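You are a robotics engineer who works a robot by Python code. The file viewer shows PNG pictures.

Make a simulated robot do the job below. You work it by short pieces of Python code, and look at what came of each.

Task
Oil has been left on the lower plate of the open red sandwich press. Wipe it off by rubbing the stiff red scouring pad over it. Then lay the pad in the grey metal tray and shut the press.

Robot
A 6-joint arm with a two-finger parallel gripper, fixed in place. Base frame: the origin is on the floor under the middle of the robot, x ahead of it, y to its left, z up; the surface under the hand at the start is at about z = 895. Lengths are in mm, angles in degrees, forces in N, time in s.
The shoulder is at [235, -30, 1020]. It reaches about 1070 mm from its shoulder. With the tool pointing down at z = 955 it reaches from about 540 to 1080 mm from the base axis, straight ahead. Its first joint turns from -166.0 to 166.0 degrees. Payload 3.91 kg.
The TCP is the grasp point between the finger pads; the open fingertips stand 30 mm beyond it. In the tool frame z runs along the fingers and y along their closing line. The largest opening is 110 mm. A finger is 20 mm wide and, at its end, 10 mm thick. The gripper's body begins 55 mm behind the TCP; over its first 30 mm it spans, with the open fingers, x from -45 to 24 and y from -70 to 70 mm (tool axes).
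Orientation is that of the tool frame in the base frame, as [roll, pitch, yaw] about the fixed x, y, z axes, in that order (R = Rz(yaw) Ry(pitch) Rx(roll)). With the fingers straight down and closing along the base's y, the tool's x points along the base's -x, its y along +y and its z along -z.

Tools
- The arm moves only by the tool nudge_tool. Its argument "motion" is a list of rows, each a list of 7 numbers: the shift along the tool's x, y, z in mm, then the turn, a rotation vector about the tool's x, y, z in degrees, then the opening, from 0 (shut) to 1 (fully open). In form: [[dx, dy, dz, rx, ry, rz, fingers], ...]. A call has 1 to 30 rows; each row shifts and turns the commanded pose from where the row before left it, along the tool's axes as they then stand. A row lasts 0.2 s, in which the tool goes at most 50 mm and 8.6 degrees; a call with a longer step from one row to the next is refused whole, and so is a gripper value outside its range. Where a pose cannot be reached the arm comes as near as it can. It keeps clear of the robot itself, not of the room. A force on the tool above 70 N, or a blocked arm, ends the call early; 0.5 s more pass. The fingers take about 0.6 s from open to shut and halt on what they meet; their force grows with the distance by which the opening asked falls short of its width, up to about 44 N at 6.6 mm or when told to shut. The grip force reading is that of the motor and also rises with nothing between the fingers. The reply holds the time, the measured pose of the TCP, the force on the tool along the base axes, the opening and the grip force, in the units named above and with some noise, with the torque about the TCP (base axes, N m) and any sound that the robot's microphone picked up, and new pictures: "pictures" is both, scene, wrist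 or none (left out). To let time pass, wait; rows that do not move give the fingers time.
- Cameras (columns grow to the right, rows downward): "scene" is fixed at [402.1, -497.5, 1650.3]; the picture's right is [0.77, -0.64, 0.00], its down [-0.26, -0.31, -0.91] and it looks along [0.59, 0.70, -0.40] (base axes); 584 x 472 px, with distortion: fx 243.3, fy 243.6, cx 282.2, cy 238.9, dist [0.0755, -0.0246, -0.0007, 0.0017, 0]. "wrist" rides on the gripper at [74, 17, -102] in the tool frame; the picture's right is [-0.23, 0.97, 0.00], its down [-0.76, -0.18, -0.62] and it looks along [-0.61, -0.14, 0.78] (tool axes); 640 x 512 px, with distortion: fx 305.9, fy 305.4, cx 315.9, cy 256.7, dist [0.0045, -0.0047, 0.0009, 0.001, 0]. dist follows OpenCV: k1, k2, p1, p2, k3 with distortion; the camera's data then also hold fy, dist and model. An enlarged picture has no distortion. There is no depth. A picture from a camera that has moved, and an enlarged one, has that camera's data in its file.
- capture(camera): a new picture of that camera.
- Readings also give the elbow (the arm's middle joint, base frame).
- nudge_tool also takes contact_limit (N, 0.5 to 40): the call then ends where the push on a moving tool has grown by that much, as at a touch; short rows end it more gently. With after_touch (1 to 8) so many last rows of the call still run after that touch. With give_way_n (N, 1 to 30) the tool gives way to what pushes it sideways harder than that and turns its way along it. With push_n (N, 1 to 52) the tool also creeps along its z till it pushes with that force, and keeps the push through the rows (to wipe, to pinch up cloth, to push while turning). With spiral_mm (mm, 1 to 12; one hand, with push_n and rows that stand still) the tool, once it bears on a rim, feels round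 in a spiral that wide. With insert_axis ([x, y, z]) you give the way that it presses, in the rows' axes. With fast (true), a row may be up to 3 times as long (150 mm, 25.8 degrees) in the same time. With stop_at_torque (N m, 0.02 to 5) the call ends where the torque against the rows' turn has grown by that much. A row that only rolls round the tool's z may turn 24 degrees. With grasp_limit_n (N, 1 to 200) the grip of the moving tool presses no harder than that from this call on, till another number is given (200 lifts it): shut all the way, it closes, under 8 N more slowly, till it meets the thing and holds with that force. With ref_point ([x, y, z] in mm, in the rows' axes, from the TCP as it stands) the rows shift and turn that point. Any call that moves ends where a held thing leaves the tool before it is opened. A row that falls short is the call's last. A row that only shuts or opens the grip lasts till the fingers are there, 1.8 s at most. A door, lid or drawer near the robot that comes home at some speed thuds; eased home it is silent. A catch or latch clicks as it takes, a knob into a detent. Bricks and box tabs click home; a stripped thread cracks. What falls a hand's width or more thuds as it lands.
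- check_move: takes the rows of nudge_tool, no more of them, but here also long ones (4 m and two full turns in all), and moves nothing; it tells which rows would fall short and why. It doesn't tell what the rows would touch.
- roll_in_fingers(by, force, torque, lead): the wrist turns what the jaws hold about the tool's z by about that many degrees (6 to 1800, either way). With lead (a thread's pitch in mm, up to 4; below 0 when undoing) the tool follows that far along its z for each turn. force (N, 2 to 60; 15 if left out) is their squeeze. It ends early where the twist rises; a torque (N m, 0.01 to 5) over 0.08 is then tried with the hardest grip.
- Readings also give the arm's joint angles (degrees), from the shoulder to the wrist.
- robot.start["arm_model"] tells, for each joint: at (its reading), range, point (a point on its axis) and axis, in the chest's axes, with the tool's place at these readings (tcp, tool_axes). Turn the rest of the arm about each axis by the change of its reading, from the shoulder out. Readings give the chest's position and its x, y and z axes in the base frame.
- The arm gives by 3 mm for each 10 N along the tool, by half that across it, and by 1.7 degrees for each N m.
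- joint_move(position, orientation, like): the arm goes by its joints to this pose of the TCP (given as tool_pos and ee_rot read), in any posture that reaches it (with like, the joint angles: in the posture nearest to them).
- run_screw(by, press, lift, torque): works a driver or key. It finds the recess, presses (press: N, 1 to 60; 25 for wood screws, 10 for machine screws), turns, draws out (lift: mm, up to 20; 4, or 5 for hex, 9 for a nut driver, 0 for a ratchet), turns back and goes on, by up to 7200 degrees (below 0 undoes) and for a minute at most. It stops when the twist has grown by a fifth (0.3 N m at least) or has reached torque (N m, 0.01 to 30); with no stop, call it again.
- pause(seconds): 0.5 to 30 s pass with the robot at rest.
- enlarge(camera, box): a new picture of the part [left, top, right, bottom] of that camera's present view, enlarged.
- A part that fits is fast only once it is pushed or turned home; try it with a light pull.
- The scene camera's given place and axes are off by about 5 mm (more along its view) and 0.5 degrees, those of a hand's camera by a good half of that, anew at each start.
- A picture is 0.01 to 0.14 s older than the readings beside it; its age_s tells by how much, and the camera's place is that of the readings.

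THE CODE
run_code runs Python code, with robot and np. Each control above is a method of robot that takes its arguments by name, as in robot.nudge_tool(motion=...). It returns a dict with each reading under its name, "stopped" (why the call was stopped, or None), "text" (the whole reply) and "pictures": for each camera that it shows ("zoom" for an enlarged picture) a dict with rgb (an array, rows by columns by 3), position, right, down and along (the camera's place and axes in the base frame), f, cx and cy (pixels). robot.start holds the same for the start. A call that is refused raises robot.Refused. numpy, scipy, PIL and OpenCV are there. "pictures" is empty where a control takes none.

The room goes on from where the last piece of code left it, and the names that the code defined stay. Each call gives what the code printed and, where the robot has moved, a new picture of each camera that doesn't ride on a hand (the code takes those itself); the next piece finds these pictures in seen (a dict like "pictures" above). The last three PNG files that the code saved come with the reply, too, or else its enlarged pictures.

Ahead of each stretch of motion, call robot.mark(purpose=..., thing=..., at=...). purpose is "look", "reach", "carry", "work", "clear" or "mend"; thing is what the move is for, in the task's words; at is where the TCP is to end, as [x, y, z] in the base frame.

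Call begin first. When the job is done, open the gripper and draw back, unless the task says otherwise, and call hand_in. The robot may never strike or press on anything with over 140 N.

Request:
begin()

```text
The code runs in /workdir/runs/start0.
clock: 0.0
tool_pos: [434.0, 344.7, 1452.0]
ee_rot: [-179.9, 0.0, 180.0]
contact_force: [0.1, -0.1, -1.1]
torque: [-0.01, 0.02, 0.0]
opening: 109.8
grasp_force: 0.0
joint angles: [-62.1, 0.4, 0.0, 66.7, 0.0, 112.9, 62.1]
elbow: [258.5, 8.7, 1450.9]
chest position: [235.1, 0.5, 1019.9]
chest axes: [[1.0, -0.0002, -0.0001], [0.0002, 1.0, -0.0001], [0.0001, 0.0001, 1.0]]
at 0 s; pictures: scene
```

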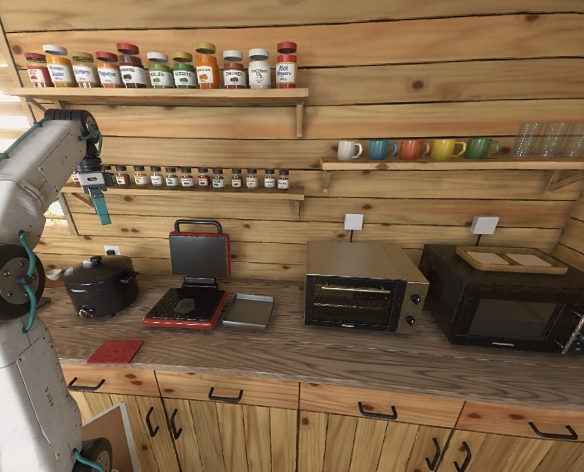

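```python
print(robot.start.keys())
print(robot.start["arm_model"])
print(robot.start['text'])
from PIL import Image
def save(p,name): Image.fromarray(p['rgb']).save(name)
r=robot.enlarge(camera='scene',box=[70,200,290,380]); z1=r['pictures']['zoom']; save(z1,'z1.png')
print({k:v for k,v in z1.items() if k!='rgb'}, z1['rgb'].shape)
r=robot.capture(camera='wrist'); w0=r['pictures']['wrist']; save(w0,'w0.png')
print({k:v for k,v in w0.items() if k!='rgb'})
s0=robot.start['pictures']['scene']
print({k:v for k,v in s0.items() if k!='rgb'})
```

```text
dict_keys(['stopped', 'text', 'clock', 'tool_pos', 'ee_rot', 'contact_force', 'torque', 'opening', 'grasp_force', 'joint angles', 'elbow', 'chest position', 'chest axes', 'pictures', 'arm_model'])
{'at': [-62.07, 0.42, 0.0, 66.66, -0.01, 112.93, 62.05], 'range': [[-164.0, 164.0], [-84.0, 118.0], [0.0, 0.0], [2.0, 147.0], [-164.0, 164.0], [-115.0, 115.0], [-172.0, 172.0]], 'point': [[-0.1, -30.0, -149.9], [-0.1, -30.1, 0.1], [0.3, -29.2, 129.1], [20.7, 9.3, 429.8], [72.5, 107.0, 521.5], [198.7, 344.9, 635.5], [198.7, 344.9, 565.5]], 'axis': [[0.0001, 0.0001, -1.0], [-0.8835, 0.4684, 0.0], [0.0, 0.0, 0.0], [-0.8835, 0.4684, 0.0], [0.4313, 0.8137, 0.3896], [-0.8835, 0.4684, -0.0002], [0.0002, 0.0, -1.0]], 'slides': [False, False, False, False, False, False, False], 'tcp': [198.7, 344.9, 430.5], 'tool_axes': [[-1.0, -0.0003, -0.0002], [-0.0003, 1.0, 0.0], [0.0002, 0.0, -1.0]]}
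clock: 0.0
tool_pos: [434.0, 344.7, 1452.0]
ee_rot: [-179.9, 0.0, 180.0]
contact_force: [0.1, -0.1, -1.1]
torque: [-0.01, 0.02, 0.0]
opening: 109.8
grasp_force: 0.0
joint angles: [-62.1, 0.4, 0.0, 66.7, 0.0, 112.9, 62.1]
elbow: [258.5, 8.7, 1450.9]
chest position: [235.1, 0.5, 1019.9]
chest axes: [[1.0, -0.0002, -0.0001], [0.0002, 1.0, -0.0001], [0.0001, 0.0001, 1.0]]
{'position': array([ 402.1, -497.5, 1650.3]), 'right': array([ 0.7658, -0.6431,  0.    ]), 'down': array([-0.2601, -0.3097, -0.9145]), 'along': array([ 0.5882,  0.7003, -0.4045]), 'f': 653.6, 'cx': 556.1, 'cy': 103.9, 'age_s': 0.087} (475, 584, 3)
{'position': array([ 360.4,  362. , 1553. ]), 'right': array([2.272e-01, 9.739e-01, 8.000e-04]), 'down': array([ 0.7616, -0.1782,  0.623 ]), 'along': array([ 0.6069, -0.141 , -0.7821]), 'f': 305.9, 'cx': 315.9, 'cy': 256.7, 'fy': 305.4, 'dist': array([ 0.0045, -0.0047,  0.0009,  0.001 ,  0.    ]), 'model': 'radial', 'age_s': 0.076}
{'position': array([ 402.1, -497.5, 1650.3]), 'right': array([ 0.7658, -0.6431,  0.    ]), 'down': array([-0.2601, -0.3097, -0.9145]), 'along': array([ 0.5882,  0.7003, -0.4045]), 'f': 243.3, 'cx': 282.2, 'cy': 238.9, 'fy': 243.6, 'dist': array([ 0.0755, -0.0246, -0.0007,  0.0017,  0.    ]), 'model': 'radial', 'age_s': 0.087}
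at 0 s; pictures: z1.png, w0.png
```

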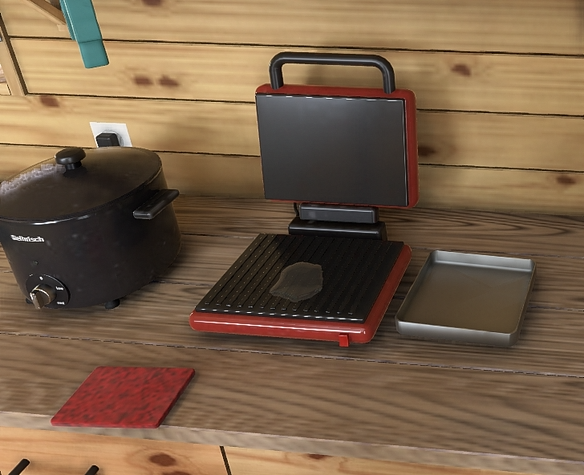

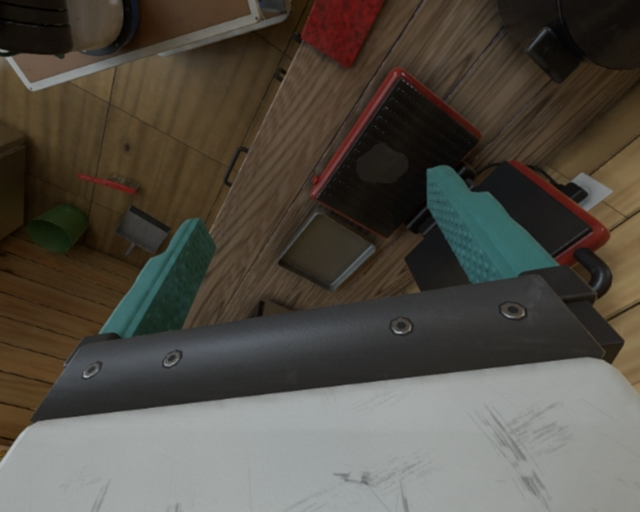

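```python
import cv2
from scipy.spatial.transform import Rotation as Rot
def ray(p,u,v):
    fy=p.get('fy',p['f'])
    if 'dist' in p and p['dist'] is not None:
        K=np.array([[p['f'],0,p['cx']],[0,fy,p['cy']],[0,0,1]])
        x,y=cv2.undistortPoints(np.array([[[u,v]]],float),K,np.array(p['dist'],float))[0,0]
    else:
        x,y=(u-p['cx'])/p['f'],(v-p['cy'])/fy
    d=p['right']*x+p['down']*y+p['along']
    return np.array(p['position'],float),d/np.linalg.norm(d)
def onz(p,u,v,z):
    o,d=ray(p,u,v); return o+d*(z-o[2])/d[2]
def tri(*obs):
    A=np.zeros((3,3));b=np.zeros(3);rs=[]
    for p,u,v in obs:
        o,d=ray(p,u,v);M=np.eye(3)-np.outer(d,d);A+=M;b+=M@o;rs.append((o,M))
    X=np.linalg.solve(A,b)
    return X,[float(np.linalg.norm(M@(X-o))) for o,M in rs]
def proj(p,X):
    X=np.atleast_2d(np.array(X,float))-p['position']
    c=np.stack([X@p['right'],X@p['down'],X@p['along']],1)
    K=np.array([[p['f'],0,p['cx']],[0,p.get('fy',p['f']),p['cy']],[0,0,1]])
    d=np.array(p['dist'],float) if 'dist' in p else np.zeros(5)
    return cv2.projectPoints(c,np.zeros(3),np.zeros(3),K,d)[0][:,0]
np.set_printoptions(precision=1,suppress=True)
def zoom(cam,box,name):
    p=robot.enlarge(camera=cam,box=box)['pictures']['zoom']; save(p,name); return p
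zp=zoom('scene',[70,310,168,389],'zp.png')
zg=zoom('scene',[135,255,233,334],'zg.png')
zw=zoom('wrist',[260,0,500,240],'zw.png')
print(zp['rgb'].shape,zg['rgb'].shape,zw['rgb'].shape)
```

```text
(475, 584, 3) (475, 584, 3) (512, 640, 3)
at 0 s; pictures: zp.png, zg.png, zw.png
```

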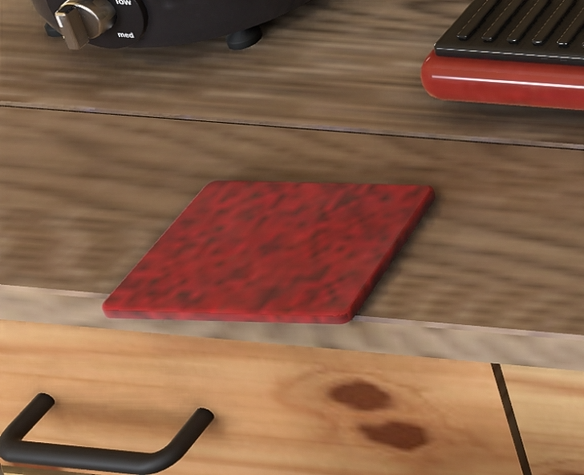

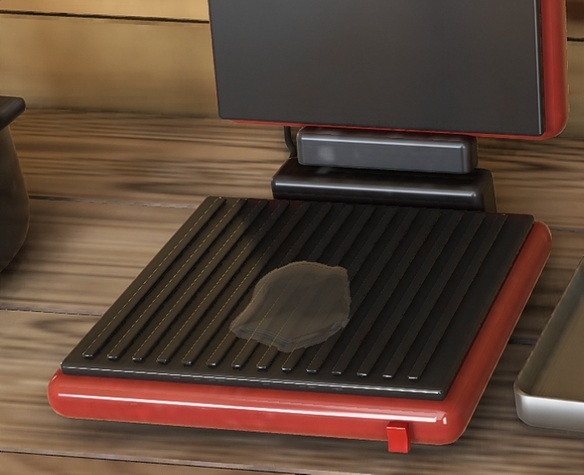

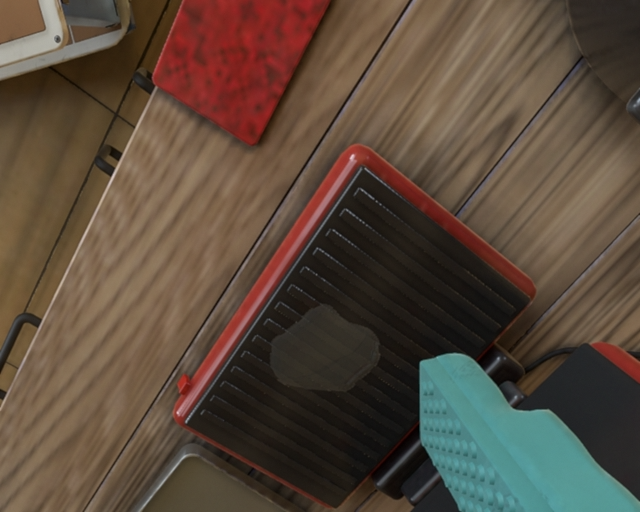

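```python
print('pad BR',tri((zp,435,186),(zw,256,145)))
print('pad FR',tri((zp,350,314),(zw,152,80)))
for n,uv in dict(BL=(208,181),BR=(435,186),FR=(350,314),FL=(103,305)).items(): print(n,onz(zp,*uv,903))
print('plate FL',tri((zg,62,364),(zw,362,167)))
print('plate FR',tri((zg,443,393),(zw,186,424)))
print('plate BR',tri((zg,533,216),(zw,336,505)))
print('plate BL',tri((zg,208,197),(zw,530,298)))
print('counter edge',onz(zp,0,284,895),onz(zp,584,335,895),onz(zw,150,98,895),onz(zw,0,408,895))
zw2=zoom('wrist',[275,0,405,104],'zw2.png')
zl=zoom('scene',[150,208,250,300],'zl.png')
zt=zoom('scene',[200,270,298,349],'zt.png')
```

```text
pad BR (array([455.6, 405.6, 897. ]), [4.981479031887596, 4.981479031887392])
pad FR (array([391.6, 329.8, 899.4]), [5.730051597195683, 5.730051597195791])
BL [349.1 498.2 903. ]
BR [460.1 399.5 903. ]
FR [397.4 326.3 903. ]
FL [287.6 426.6 903. ]
plate FL (array([484.1, 484.7, 943.4]), [4.9097999225577, 4.909799922557817])
plate FR (array([677.4, 291.2, 941. ]), [2.196738479118518, 2.196738479118455])
plate BR (array([820.9, 436. , 937.7]), [3.3330540587583677, 3.333054058758414])
plate BL (array([628.2, 632.1, 936.9]), [4.604518631281467, 4.604518631281808])
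counter edge [240.4 494.6 895. ] [498.4 231.6 895. ] [397.5 324.6 895. ] [632.7  90.1 895. ]
at 0 s; pictures: zw2.png, zl.png, zt.png
```

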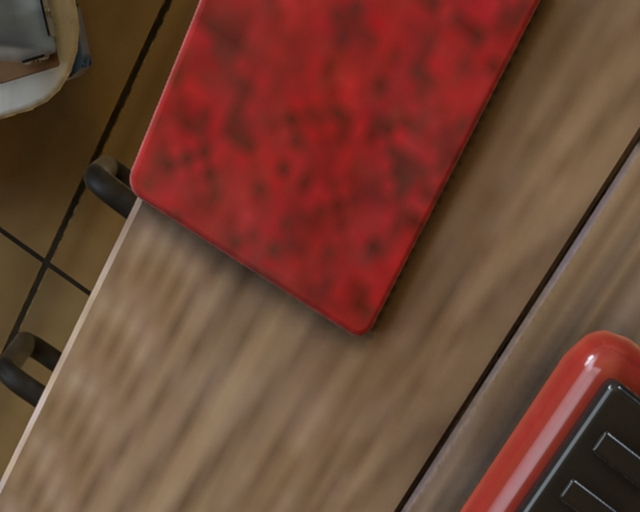

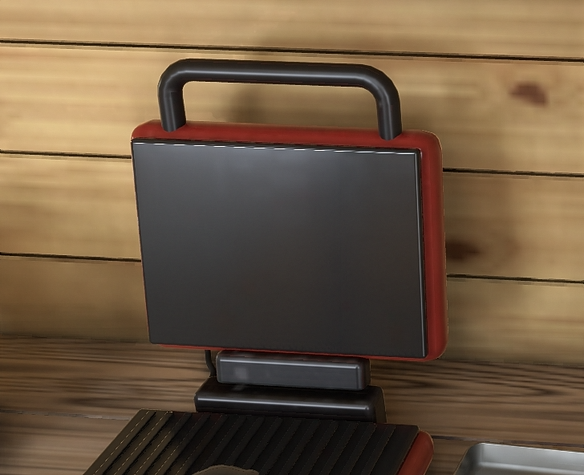

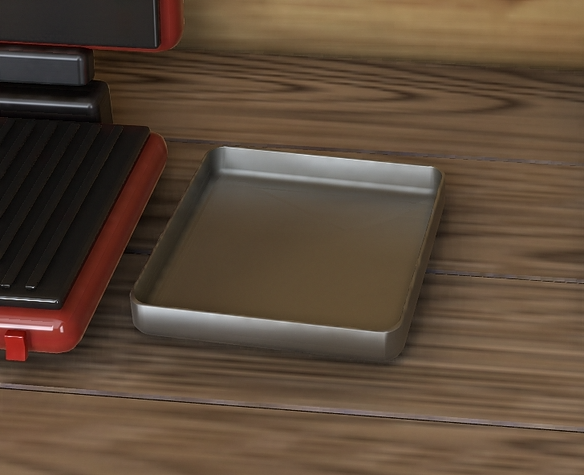

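```python
U=np.array([1,-1,0])/2**.5; V=np.array([1,1,0])/2**.5; Z=np.array([0,0,1.])
def uv(X): return np.array([X@U,X@V,X[2]])
def xyz(u,v,z): return U*u+V*v+Z*z
zw3=zoom('wrist',[260,195,400,307],'zw3.png')
zw4=zoom('wrist',[390,130,640,330],'zw4.png')
zw5=zoom('wrist',[300,60,500,250],'zw5.png')
for n,q in dict(BL=(208,181),BR=(435,186),FR=(350,314),FL=(103,305)).items(): print(n,uv(onz(zp,*q,903)))
for n,q in dict(BR=(366,337),FR=(128,192),B=(540,0),F=(200,0)).items(): print(n,uv(onz(zw2,*q,903)))
for n,q in dict(BL=(210,145),BR=(446,167),FR=(398,333),FL=(127,302)).items(): print('tray',n,uv(onz(zt,*q,920)))
```

```text
BL [-105.5  599.1  903. ]
BR [ 42.8 607.8 903. ]
FR [ 50.3 511.7 903. ]
FL [-98.2 505.  903. ]
BR [ 33.2 604.1 903. ]
FR [ 41.8 506.7 903. ]
B [-75.6 597.  903. ]
F [-15.9 501.  903. ]
tray BL [321.4 898.  920. ]
tray BR [518.1 886.  920. ]
tray FR [506.1 700.5 920. ]
tray FL [310.6 713.8 920. ]
at 0 s; pictures: zw3.png, zw4.png, zw5.png
```

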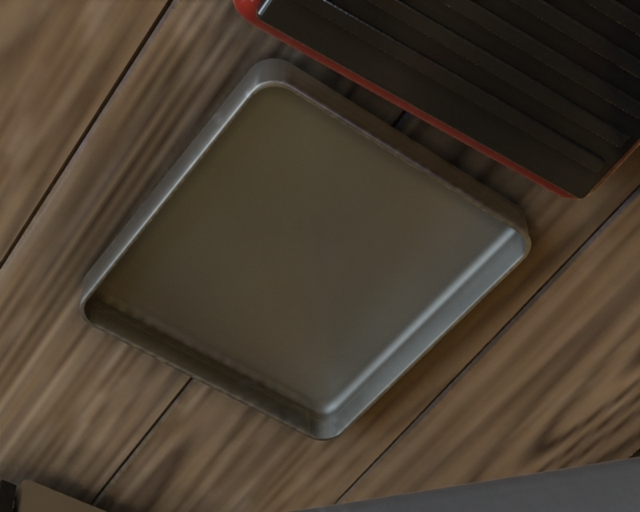

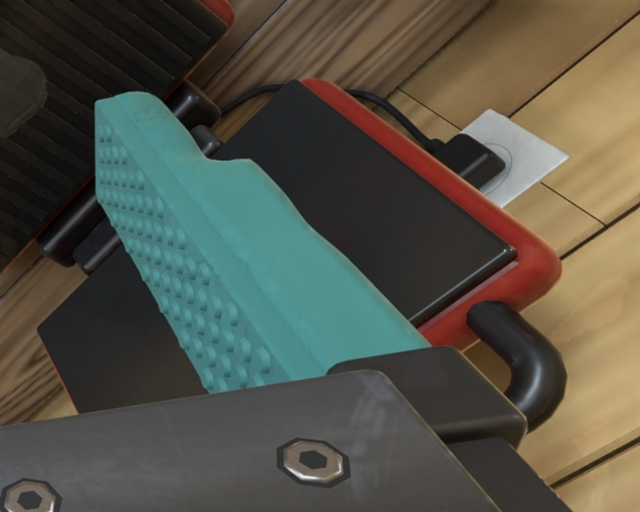

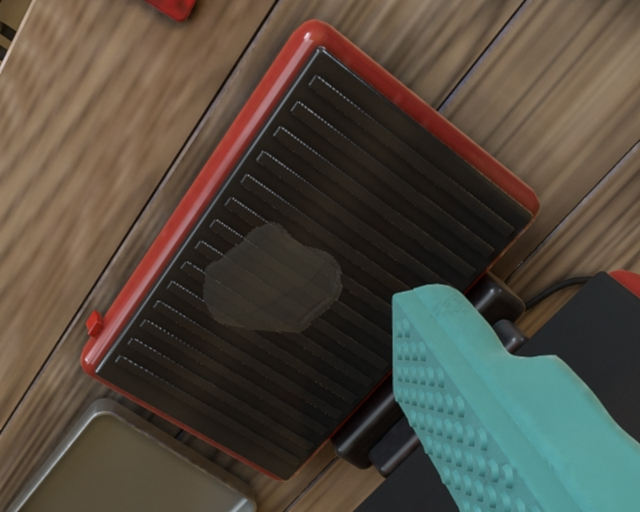

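```python
def T(n,*o):
    X,e=tri(*o); print(n,uv(X),np.round(e,1)); return X
T('tray BL',(zt,210,145),(zw3,535,238))
T('tray BR',(zt,446,167),(zw3,328,445))
T('tray FR',(zt,398,333),(zw3,72,310))
T('tray FL',(zt,127,302),(zw3,266,50))
T('lid TL',(zl,132,141),(zw4,514,250))
T('lid BL',(zl,150,343),(zw4,295,80))
T('lid BR',(zl,423,357),(zw4,37,328))
T('handle root L',(zl,174,128),(zw4,485,316))
T('plate FL',(zg,62,364),(zw5,321,46))
T('plate FR',(zg,443,393),(zw5,96,372))
T('plate BR',(zg,533,216),(zw5,285,478))
T('plate BL',(zg,208,197),(zw5,531,213))
print('oil w',[uv(onz(zw5,*q,941)) for q in [(275,223),(340,270),(300,332),(215,320),(205,275)]])
print('oil s',[uv(onz(zg,*q,941)) for q in [(230,327),(290,351),(350,315),(345,268),(295,261),(258,282)]])
```

```text
tray BL [319.7 898.7 917.1] [2.2 2.2]
tray BR [517.7 888.4 917.8] [0.3 0.3]
tray FR [505.  698.6 918.9] [2.4 2.4]
tray FL [304.8 710.4 913.7] [8.5 8.5]
lid TL [  -4.7  975.8 1183.7] [1.7 1.7]
lid BL [ -3.4 933.6 987.2] [2.6 2.6]
lid BR [272.7 926.4 992.2] [1.2 1.2]
handle root L [  29.2  995.2 1191.7] [0.1 0.1]
plate FL [ -1.7 685.6 942.4] [5.5 5.5]
plate FR [272.8 684.1 941. ] [3. 3.]
plate BR [273.2 887.2 939.6] [2.7 2.7]
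plate BL [ -2.7 890.3 937.1] [5.2 5.2]
oil w [array([ 98.3, 729.1, 941. ]), array([ 99.6, 793.8, 941. ]), array([154.4, 801.4, 941. ]), array([182.1, 737.5, 941. ]), array([156.9, 708.9, 941. ])]
oil s [array([ 97.3, 739.6, 941. ]), array([151.7, 718.9, 941. ]), array([177.9, 759.8, 941. ]), array([151.8, 812. , 941. ]), array([110.1, 816.9, 941. ]), array([ 93.6, 790.2, 941. ])]
at 0 s; pictures: none, as the robot has not moved
```

```python
st={'r':robot.start}
def pose(r=None):
    r=r or st['r']; return np.array(r['tool_pos'],float),Rot.from_euler('xyz',r['ee_rot'],degrees=True).as_matrix()
def Rdown(a):  # tool y at angle a (deg) from V, ccw
    y=Rot.from_euler('z',a,degrees=True).apply(V); z=-Z; return np.stack([np.cross(y,z),y,z],1)
def rows_from(p,R,seq):
    rows=[]
    for q,Q,g in seq:
        d=R.T@(q-p); w=Rot.from_matrix(R.T@Q).as_rotvec(degrees=True)
        rows.append([*map(float,d),*map(float,w),float(g)]); p,R=q,Q
    return rows
def slerp(R0,R1,s): return R0@Rot.from_rotvec(Rot.from_matrix(R0.T@R1).as_rotvec()*s).as_matrix()
def line(p0,R0,p1,R1,g,step=40,astep=7,ease=True):
    L=np.linalg.norm(p1-p0);A=np.degrees(Rot.from_matrix(R0.T@R1).magnitude())
    n=max(1,int(np.ceil(max(L/step,A/astep)*(1.5 if ease else 1))))
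    out=[]
    for i in range(1,n+1):
        s=i/n
        if ease: s=s*s*(3-2*s)
        out.append((p0+(p1-p0)*s,slerp(R0,R1,s),g))
    return out
def show(r):
    p,R=pose(r)
    print('stopped:',r['stopped'],'| t',r['clock'],'uvz',uv(p),'rot',r['ee_rot'],'F(uvz)',uv(np.array(r['contact_force'])),'T',r['torque'],'open',r['opening'],'grip',r['grasp_force'],'q',r['joint angles'])
cmd=[np.array([434.0,344.7,1452.0]),Rdown(45)]
def run(seq,**kw):
    rows=rows_from(cmd[0],cmd[1],seq)
    r=robot.nudge_tool(motion=rows,**kw); st['r']=r
    if r['stopped'] or 'push_n' in kw or 'give_way_n' in kw: cmd[0]=pose(r)[0]; cmd[1]=seq[-1][1] if 'give_way_n' not in kw else pose(r)[1]
    else: cmd[0],cmd[1]=seq[-1][0],seq[-1][1]
    show(r); return r
print(Rdown(45))
tgt=xyz(-30,553,1020); Rg=Rdown(4.2)
seq=line(cmd[0],cmd[1],tgt,Rg,1,step=45)
print(len(seq),robot.check_move(motion=rows_from(*cmd,seq))['text'])
robot.mark(purpose='reach',thing='red scouring pad',at=list(xyz(-30,553,927)))
r=run(seq,pictures='wrist'); w1=r['pictures']['wrist']; save(w1,'w1.png')
```

```text
[[-1. -0. -0.]
 [-0.  1. -0.]
 [ 0.  0. -1.]]
15 every row is in reach
stopped: None | t 3.4 uvz [ -29.3  553.2 1019. ] rot [179.8, -0.1, 139.3] F(uvz) [ 0.6 -0.1  0.1] T [-0.05, 0.03, 0.02] open 109.8 grip 0.1 q [-72.9, 6.4, 0.0, 119.6, 0.2, 53.8, 113.6]
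at 3 s; pictures: scene, w1.png
```

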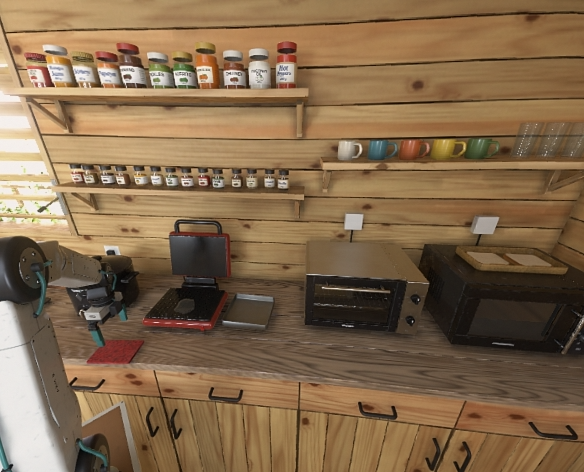

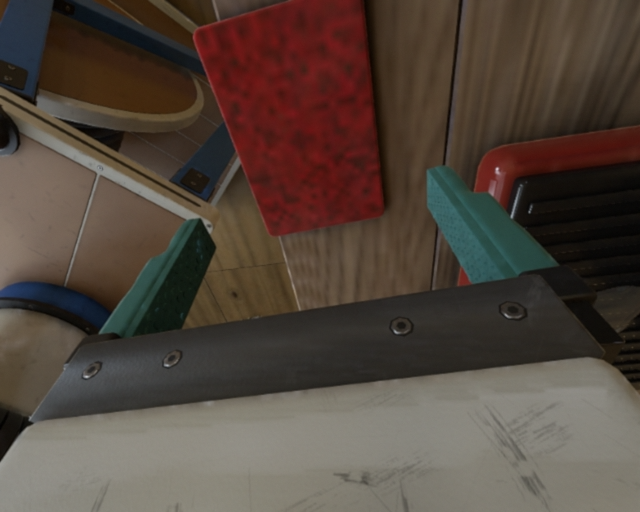

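```python
za=zoom('wrist',[160,0,480,256],'za.png')
zb=zoom('scene',[65,290,163,369],'zb.png')
def redmask(p):
    a=p['rgb'].astype(float); return ((a[...,0]>2.0*a[...,1])&(a[...,0]>50)).astype(np.uint8)
m=redmask(w1); n,lab,stt,_=cv2.connectedComponentsWithStats(m); k=lab[120,300]
c=max(cv2.findContours((lab==k).astype(np.uint8),cv2.RETR_EXTERNAL,cv2.CHAIN_APPROX_NONE)[0],key=len)[:,0]
for z in (897,903,909):
    P=np.array([uv(onz(w1,a,b,z))[:2] for a,b in c if b>1],np.float32)
    print(z,cv2.minAreaRect(P))
p,R=pose()
for s in (-1,1): print(proj(za,[p+R@np.array([x,s*y,30]) for x in (-10,10) for y in (55,65)]))
for s in (-1,1): print(proj(zb,[p+R@np.array([x,s*y,30]) for x in (-10,10) for y in (55,65)]))
```

```text
897 ((-35.269073486328125, 545.5331420898438), (153.31585693359375, 102.88158416748047), 3.999985456466675)
903 ((-37.078033447265625, 546.0342407226562), (149.23110961914062, 100.1405258178711), 3.9999942779541016)
909 ((-38.887062072753906, 546.5353393554688), (145.146240234375, 97.39948272705078), 3.9999637603759766)
[[122.8 488.9]
 [ 88.7 495.6]
 [ 89.6 426.1]
 [ 53.1 433.9]]
[[540.4 406.3]
 [582.7 397.9]
 [540.3 329. ]
 [586.4 319.1]]
[[217.1 331.3]
 [205.  345.7]
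 [181.5 330.9]
 [169.  345.3]]
[[334.5 191.5]
 [344.  180.3]
 [302.7 191.2]
 [312.5 180. ]]
at 3 s; pictures: za.png, zb.png
```

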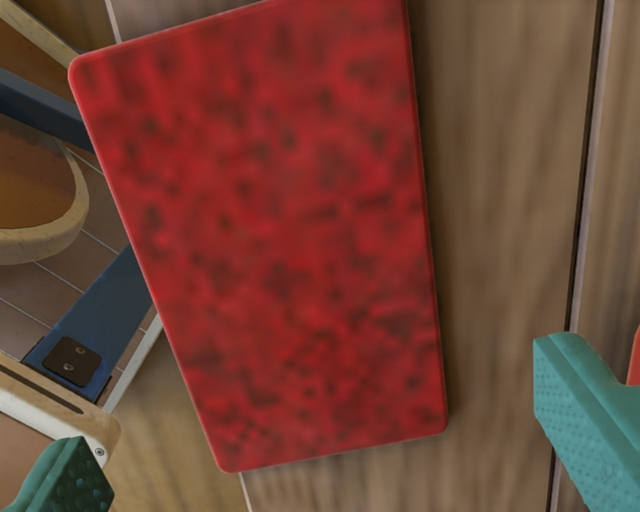

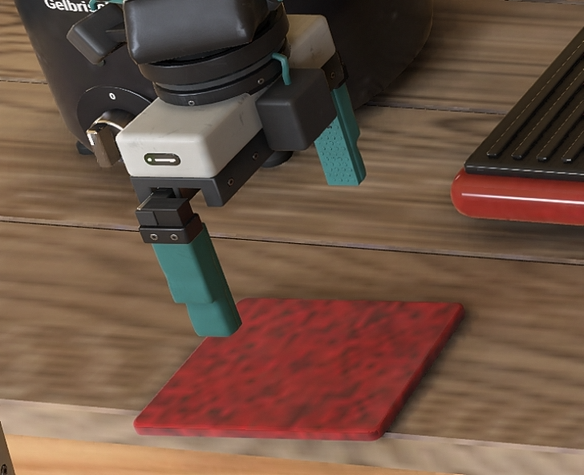

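```python
robot.mark(purpose='reach',thing='red scouring pad',at=list(xyz(-38,548,927)))
r=run(line(cmd[0],cmd[1],xyz(-38,548,945),Rdown(4.0),1,step=30),pictures='wrist'); w2=r['pictures']['wrist']; save(w2,'w2.png')
zb2=zoom('scene',[65,300,163,379],'zb2.png')
za2=zoom('wrist',[150,70,490,342],'za2.png')
p2,R2=pose()
```

```text
stopped: None | t 4.7 uvz [-38.7 549.2 942.9] rot [179.8, -0.1, 139.4] F(uvz) [ 0.6  0.2 -0.8] T [-0.03, -0.01, 0.02] open 109.8 grip 0.0 q [-74.2, 12.6, 0.0, 123.6, 0.2, 43.6, 114.8]
at 5 s; pictures: scene, w2.png, zb2.png, za2.png
```

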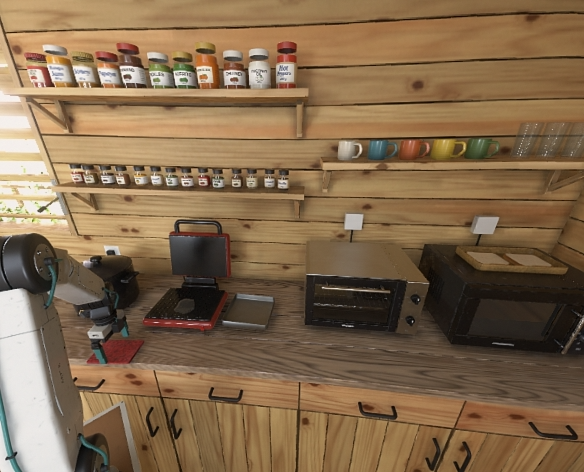

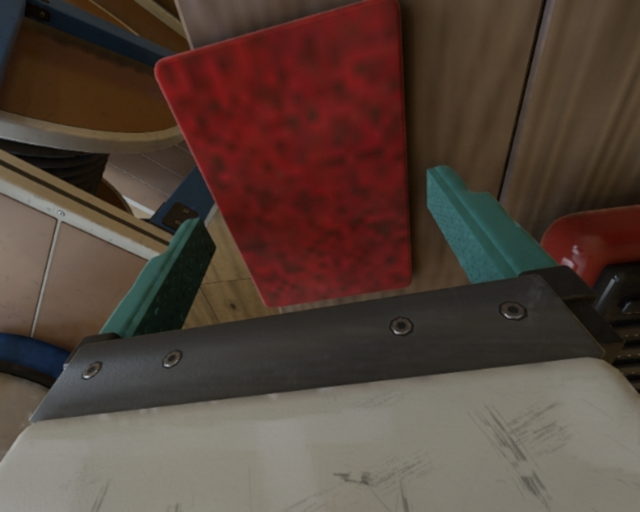

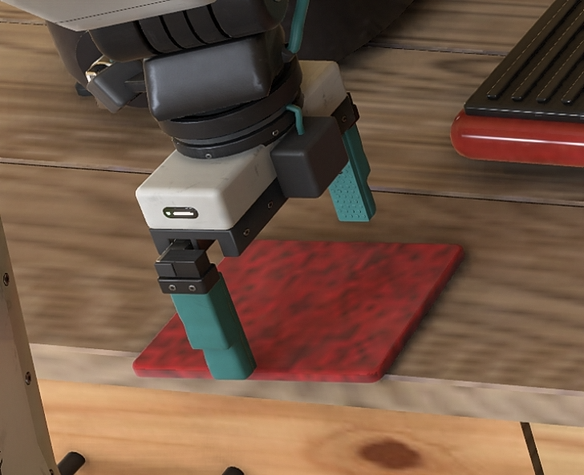

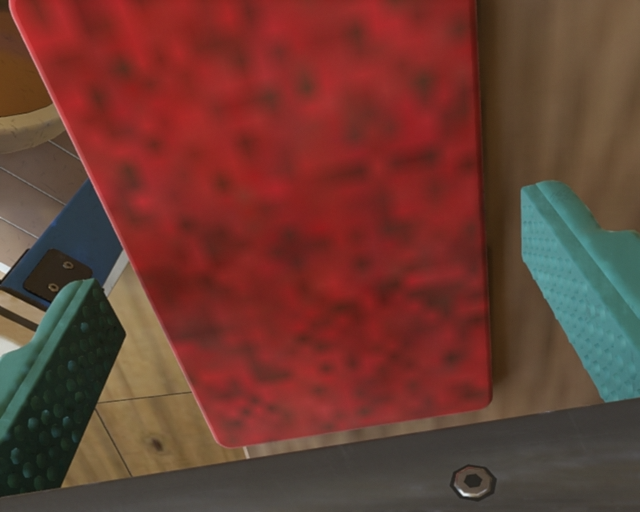

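```python
T('FL',(w1,193,31),(w2,154,63))
T('FR',(za,222,473),(za2,220,448))
T('BR',(za,449,432),(za2,493,406))
T('spot',(za,262,139),(za2,254,36))
T('spot2',(za,286,170),(za2,307,85))
T('spot3',(za,413,384),(za2,452,357))
T('spot4',(za,152,216),(za2,126,176))
m=redmask(w2); n,lab,stt,_=cv2.connectedComponentsWithStats(m); k=lab[120,300]
c=max(cv2.findContours((lab==k).astype(np.uint8),cv2.RETR_EXTERNAL,cv2.CHAIN_APPROX_NONE)[0],key=len)[:,0]
for z in (897,900,903,906):
    P=np.array([(R2.T@(onz(w2,a,b,z)-p2))[:2] for a,b in c if b>1],np.float32)
    print(z,cv2.minAreaRect(P))
zt_=p2[2]-30
for q in [(522,188),(522,255),(95,279),(126,335)]: print(R2.T@(onz(za2,*q,zt_)-p2))
```

```text
FL [-107.7  495.   907.1] [0.6 0.6]
FR [ 40.5 501.5 901.5] [1. 1.]
BR [ 38.4 601.6 896.8] [0.5 0.5]
spot [-68.4 530.7 771. ] [4.4 4.4]
spot2 [-56.2 546.8 805.8] [1.1 1.1]
spot3 [ 14.  587.5 895.9] [0.7 0.7]
spot4 [-65.4 505.3 906.5] [1. 1.]
897 ((-3.5126419067382812, -5.0952606201171875), (154.29237365722656, 102.35718536376953), 0.3908309042453766)
900 ((-1.9672470092773438, -4.673133850097656), (151.19412231445312, 100.30181121826172), 0.3908315896987915)
903 ((-0.42183685302734375, -4.2509918212890625), (148.09588623046875, 98.2464599609375), 0.3908322751522064)
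906 ((1.123565673828125, -3.8288612365722656), (144.99765014648438, 96.19108581542969), 0.3908330500125885)
[ 8.  52.1 30.2]
[-10.7  51.9  30.2]
[  8.  -60.2  29.8]
[-11.4 -60.1  29.8]
at 5 s; pictures: none, as the robot has not moved
```

```python
robot.mark(purpose='reach',thing='red scouring pad',at=list(xyz(-38,548,927)))
zs=[941,937,934,931.5,929.5,928,926.5,925,923.5,922,920.5]
r=run([(xyz(-38,548,z),Rdown(4.0),1) for z in zs],contact_limit=3,pictures='wrist'); print(r['text'])
w3=r['pictures']['wrist']; save(w3,'w3.png')
zb3=zoom('scene',[65,300,163,379],'zb3.png')
```

```text
stopped: stopped in row 9: the force on the tool changed by as much as was asked; the commanded pose now lies on the row's line, as far along as the tool got | t 7.0 uvz [-38.3 547.6 925. ] rot [179.7, -0.1, 139.4] F(uvz) [-0.1 -0.3  1.3] T [0.05, 0.02, 0.05] open 109.8 grip 0.1 q [-74.2, 14.4, 0.0, 124.4, 0.2, 40.9, 114.8]
clock: 7.0
tool_pos: [360.1, 414.3, 925.0]
ee_rot: [179.7, -0.1, 139.4]
contact_force: [-0.3, -0.1, 1.3]
torque: [0.05, 0.02, 0.05]
opening: 109.8
grasp_force: 0.1
joint angles: [-74.2, 14.4, 0.0, 124.4, 0.2, 40.9, 114.8]
elbow: [272.7, 112.9, 1427.2]
joints allow a turn about the tool's z of: [50.0, -280.0]
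chest position: [235.1, 0.6, 1019.9]
chest axes: [[1.0, 0.0, -0.0001], [0.0, 1.0, -0.0001], [0.0001, 0.0001, 1.0]]
stopped in row 9: the force on the tool changed by as much as was asked; the commanded pose now lies on the row's line, as far along as the tool got
at 7 s; pictures: scene, w3.png, zb3.png
```

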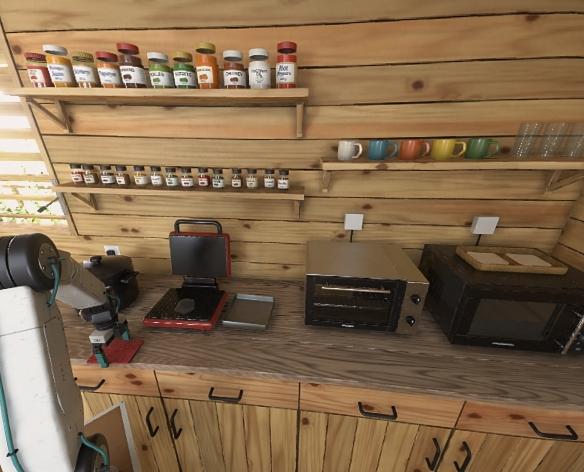

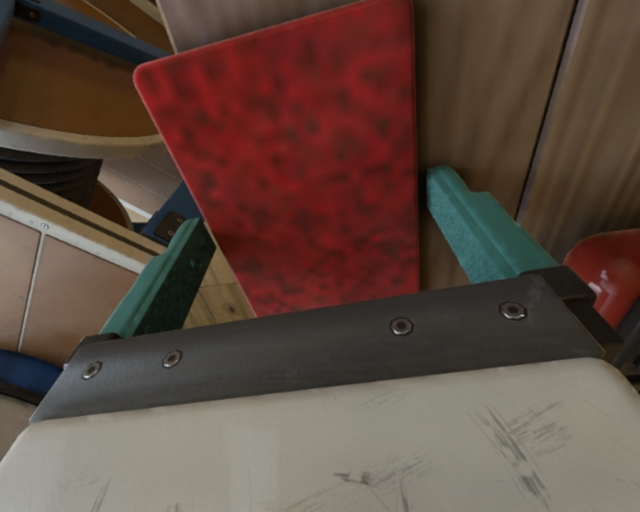

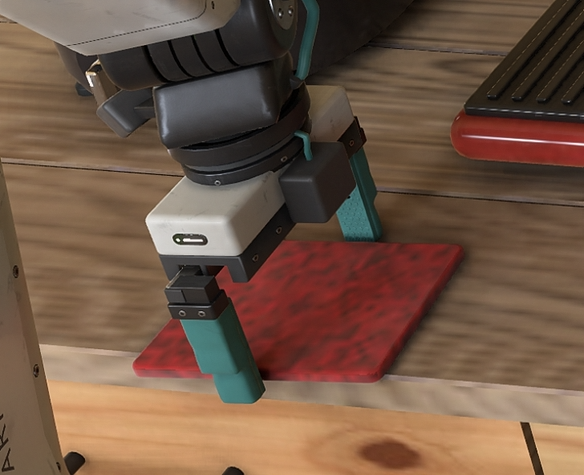

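```python
robot.mark(purpose='reach',thing='red scouring pad',at=list(xyz(-38.3,547.6,927)))
q=cmd[0]+Z*1.8
r=run([(q,cmd[1],1),(q,cmd[1],0),(q,cmd[1],0)],grasp_limit_n=40,pictures='wrist')
w4=r['pictures']['wrist']; save(w4,'w4.png')
zb4=zoom('scene',[65,300,163,379],'zb4.png')
```

```text
stopped: None | t 9.1 uvz [-39.1 547.1 927.9] rot [179.8, -0.1, 139.3] F(uvz) [ 0.8 -0.6  1. ] T [-0.01, 0.21, 0.08] open 58.6 grip 23.7 q [-74.2, 14.1, 0.0, 124.3, 0.2, 41.3, 114.9]
at 9 s; pictures: scene, w4.png, zb4.png
```

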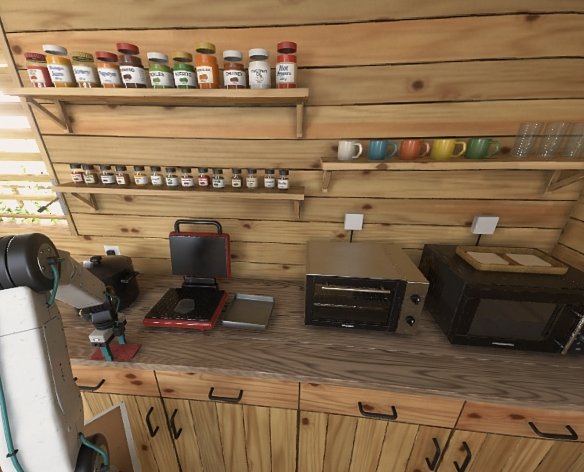

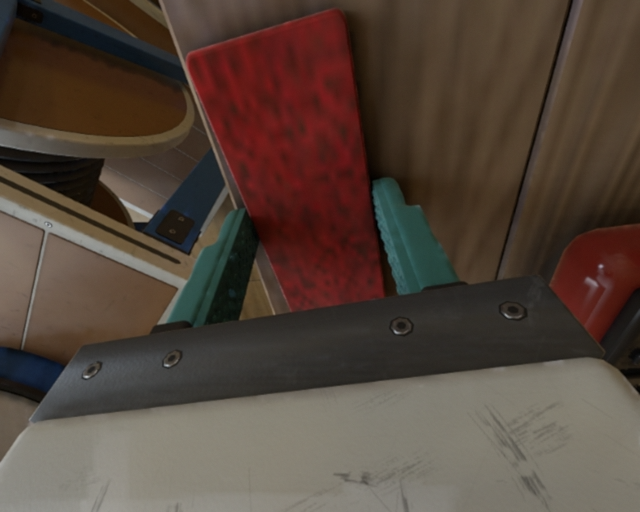

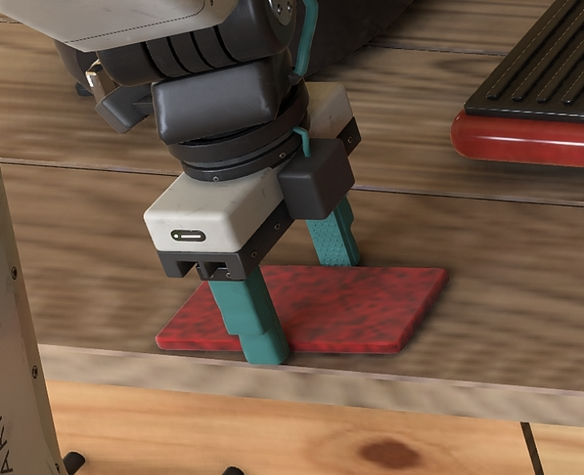

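```python
r=robot.pause(seconds=0.5); show(r); st['r']=r
w5=robot.capture(camera='wrist')['pictures']['wrist']; save(w5,'w5.png')
zb5=zoom('scene',[65,300,163,379],'zb5.png')
za5=zoom('wrist',[200,120,440,312],'za5.png')
```

```text
stopped: None | t 9.6 uvz [-38.8 548.2 927.8] rot [179.8, -0.1, 139.3] F(uvz) [ 0.1 -0.4  0.3] T [0.0, -0.01, -0.03] open 48.7 grip 32.3 q [-74.2, 14.2, 0.0, 124.3, 0.2, 41.3, 114.9]
at 10 s; pictures: scene, w5.png, zb5.png, za5.png
```

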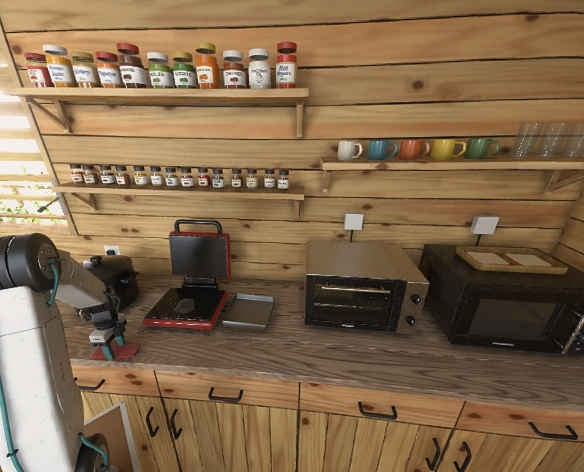

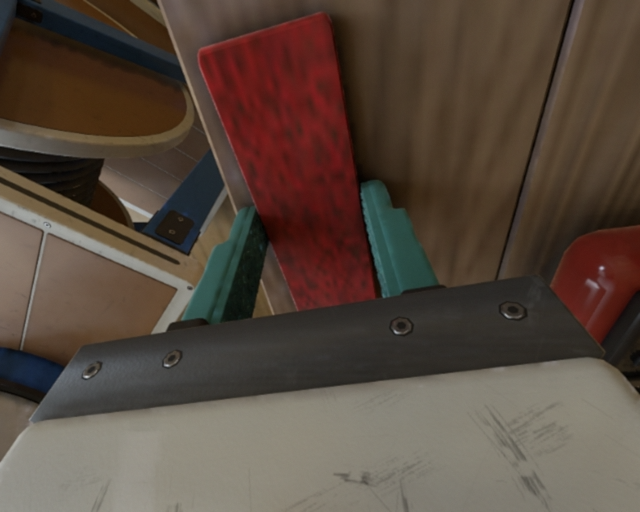

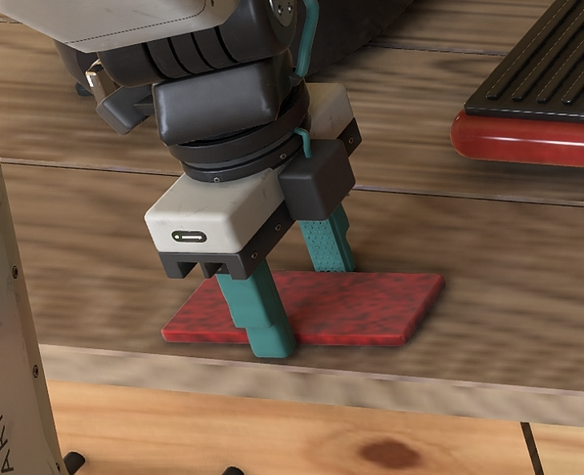

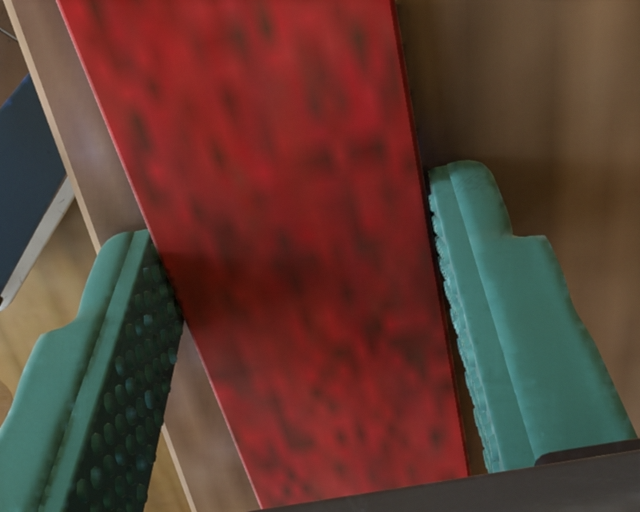

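```python
def bez(P,R0,R1,g,step=35,astep=7):
    P=np.array(P,float); t=np.linspace(0,1,400)
    from math import comb
    k=len(P)-1; C=sum(comb(k,i)*(t**i*(1-t)**(k-i))[:,None]*P[i] for i in range(k+1))
    S=np.r_[0,np.cumsum(np.linalg.norm(np.diff(C,axis=0),axis=1))]
    A=np.degrees(Rot.from_matrix(R0.T@R1).magnitude())
    n=int(np.ceil(1.5*max(S[-1]/step,A/astep))); out=[]
    for i in range(1,n+1):
        s=i/n; s=s*s*(3-2*s)
        out.append((np.array([np.interp(s*S[-1],S,C[:,j]) for j in range(3)]),slerp(R0,R1,s),g(s) if callable(g) else g))
    return out
T('plate FL',(w1,516,179),(zw5,321,46))
Rw=Rdown(-0.3)
robot.mark(purpose='carry',thing='red scouring pad',at=list(xyz(135,712,995)))
seq=bez([cmd[0],xyz(-39,548,1040),xyz(90,670,1045),xyz(135,712,995)],cmd[1],Rw,0,step=32)
r=run(seq,grasp_limit_n=30,pictures='wrist'); w6=r['pictures']['wrist']; save(w6,'w6.png')
zb6=zoom('scene',[135,255,233,334],'zb6.png')
```

```text
plate FL [ -4.  679.8 939.9] [2.4 2.4]
stopped: None | t 12.8 uvz [135.  712.4 996. ] rot [179.7, -0.1, 134.6] F(uvz) [-0.1 -0.3  0.3] T [0.02, -0.03, 0.0] open 47.9 grip 29.7 q [-50.3, 20.7, 0.0, 103.4, 0.1, 55.6, 95.5]
at 13 s; pictures: scene, w6.png, zb6.png
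```

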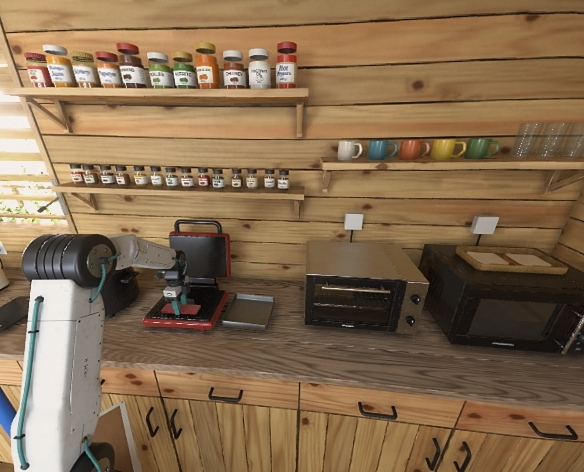

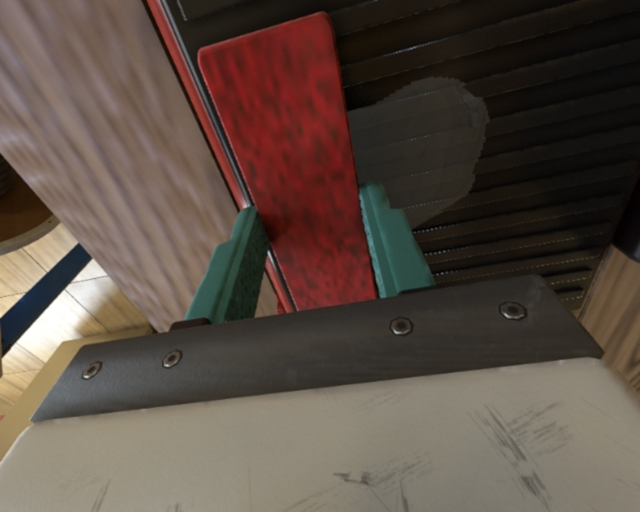

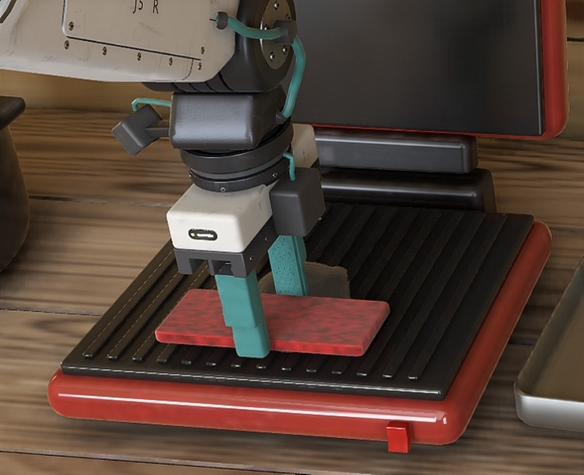

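```python
for z in (940,945):
    print(z,[uv(onz(w6,*q,z))[:2] for q in [(350,110),(380,102),(415,80),(455,78),(485,100),(488,125),(472,190),(420,226)]])
    print('rib',uv(onz(w6,345,62,z)),uv(onz(w6,440,40,z)),'front edge',uv(onz(w6,165,10,z)),uv(onz(w6,295,308,z)))
print([uv(onz(zw5,*q,943))[:2] for q in [(275,223),(300,245),(325,252),(340,270),(338,295),(300,332),(260,330),(215,320),(205,295),(205,270),(245,235)]])
```

```text
940 [array([100.5, 739.5]), array([100.3, 753.8]), array([ 94.9, 770.1]), array([ 98.3, 787.6]), array([111. , 801.7]), array([123.1, 804.3]), array([157.6, 799.2]), array([175.3, 770.2])]
rib [ 80.7 740.5 940. ] [ 82.3 780.9 940. ] front edge [ 46.2 673.3 940. ] [228.2 676.  940. ]
945 [array([ 99.3, 739.2]), array([ 99.1, 753. ]), array([ 93.9, 768.9]), array([ 97.2, 785.9]), array([109.4, 799.5]), array([121.1, 801.9]), array([154.6, 797.1]), array([171.7, 769. ])]
rib [ 80.1 740.2 945. ] [ 81.6 779.3 945. ] front edge [ 46.7 675.1 945. ] [223.  677.7 945. ]
[array([ 98. , 728.4]), array([100.7, 754.6]), array([ 94.9, 773.9]), array([ 99.3, 792.9]), array([114.9, 805.1]), array([153.9, 800.4]), array([169.4, 772.3]), array([181.5, 736.8]), array([169.2, 717.8]), array([153.3, 706. ]), array([116.5, 715.2])]
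at 13 s; pictures: none, as the robot has not moved
```

```python
robot.mark(purpose='work',thing='wipe oil off the lower plate with the pad',at=list(xyz(137,708,974)))
zs=[991,987,983.5,980.5,978,976,974,972,970,968,966,964]
r=run([(xyz(135+2*min(1,(i+1)/3),712-4*min(1,(i+1)/3),z),Rw,0) for i,z in enumerate(zs)],contact_limit=4,pictures='wrist')
w7=r['pictures']['wrist']; save(w7,'w7.png')
zb7=zoom('scene',[135,255,233,334],'zb7.png')
```

```text
stopped: stopped in row 5: the force on the tool changed by as much as was asked; the commanded pose now lies on the row's line, as far along as the tool got | t 14.2 uvz [136.5 709.2 984.2] rot [179.6, -0.2, 134.6] F(uvz) [ 0.6 -0.2  1.7] T [0.05, 0.04, 0.01] open 47.9 grip 28.6 q [-50.1, 20.9, 0.0, 104.7, 0.2, 54.1, 95.3]
at 14 s; pictures: scene, w7.png, zb7.png
```

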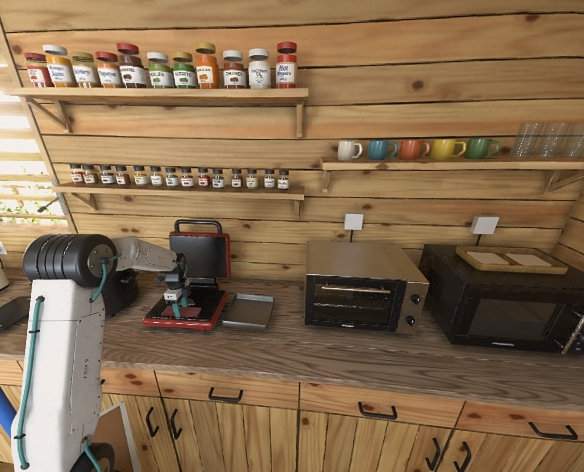

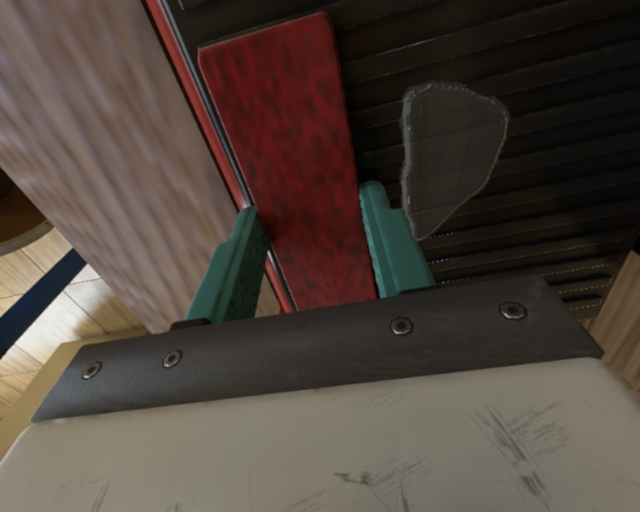

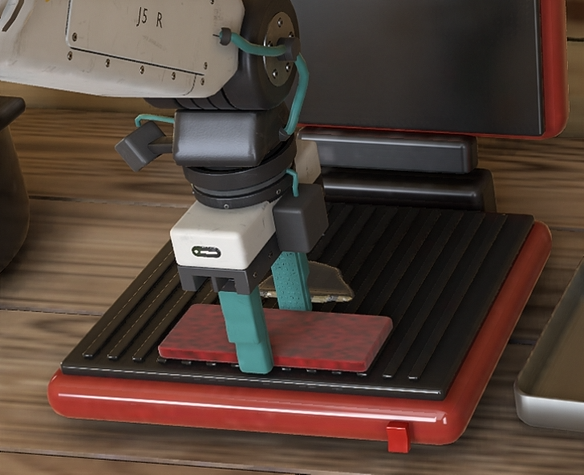

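```python
z0=cmd[0][2]
robot.mark(purpose='work',thing='wipe oil off the lower plate with the pad',at=list(xyz(136.5,712,z0)))
A=xyz(136.5,712,z0);B=xyz(138.5,808,z0)
seq=line(cmd[0],Rw,B,Rw,0,step=14)+line(B,Rw,A,Rw,0,step=14)
print(len(seq))
r=run(seq,push_n=6,pictures='wrist'); print(r['text'])
w8=r['pictures']['wrist']; save(w8,'w8.png')
zb8=zoom('scene',[135,255,233,334],'zb8.png')
```

```text
22
stopped: None | t 19.0 uvz [137.2 713.8 984.9] rot [179.4, 0.0, 134.6] F(uvz) [0.4 3.3 4.3] T [0.08, -0.17, 0.04] open 48.9 grip 27.1 q [-50.1, 21.3, 0.0, 104.4, -0.2, 53.9, 95.7]
clock: 19.0
tool_pos: [601.7, 407.7, 984.9]
ee_rot: [179.4, 0.0, 134.6]
contact_force: [2.6, 2.0, 4.3]
torque: [0.08, -0.17, 0.04]
opening: 48.9
grasp_force: 27.1
joint angles: [-50.1, 21.3, 0.0, 104.4, -0.2, 53.9, 95.7]
elbow: [360.0, 121.4, 1405.2]
joints allow a turn about the tool's z of: [70.0, -260.0]
chest position: [235.1, 0.6, 1019.9]
chest axes: [[1.0, 0.0, -0.0001], [0.0, 1.0, -0.0001], [0.0001, 0.0001, 1.0]]
at 19 s; pictures: scene, w8.png, zb8.png
```

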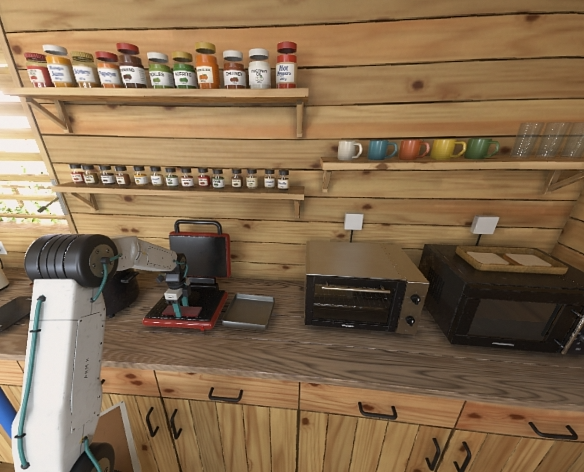

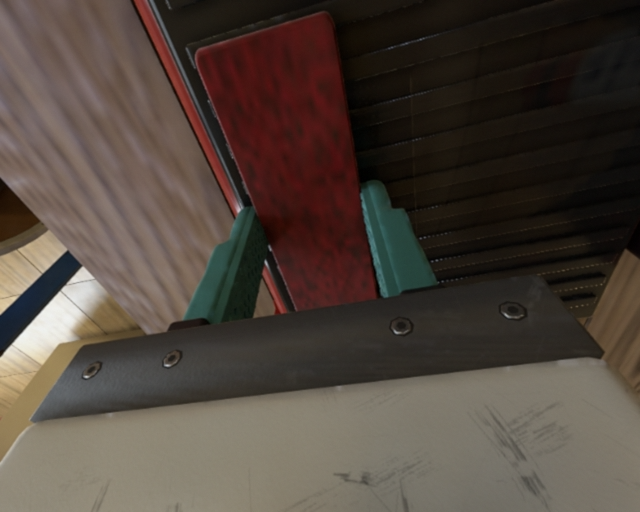

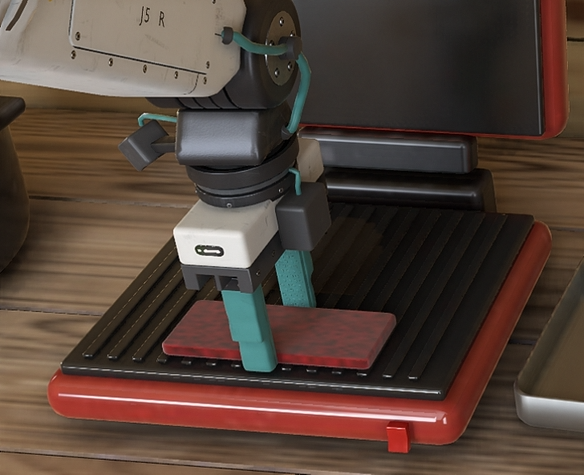

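```python
def avgzoom(cam,box,n=6):
    ps=[robot.enlarge(camera=cam,box=box)['pictures']['zoom'] for _ in range(n)]
    p=dict(ps[0]); p['f32']=np.mean([q['rgb'].astype(float) for q in ps],0); p['rgb']=p['f32'].astype(np.uint8); return p
def bright(p,name,gain=3.5,scale=1.5):
    a=np.clip(p.get('f32',p['rgb'].astype(float))*gain,0,255).astype(np.uint8)
    Image.fromarray(cv2.resize(a,None,fx=scale,fy=scale,interpolation=cv2.INTER_CUBIC)).save(name)
a8=avgzoom('wrist',[280,0,640,290]); bright(a8,'a8.png',4)
b8=avgzoom('scene',[135,255,233,334]); bright(b8,'b8.png',3)
bright(zg,'zg_b.png',3)
```

```text
at 19 s; pictures: a8.png, b8.png, zg_b.png
```

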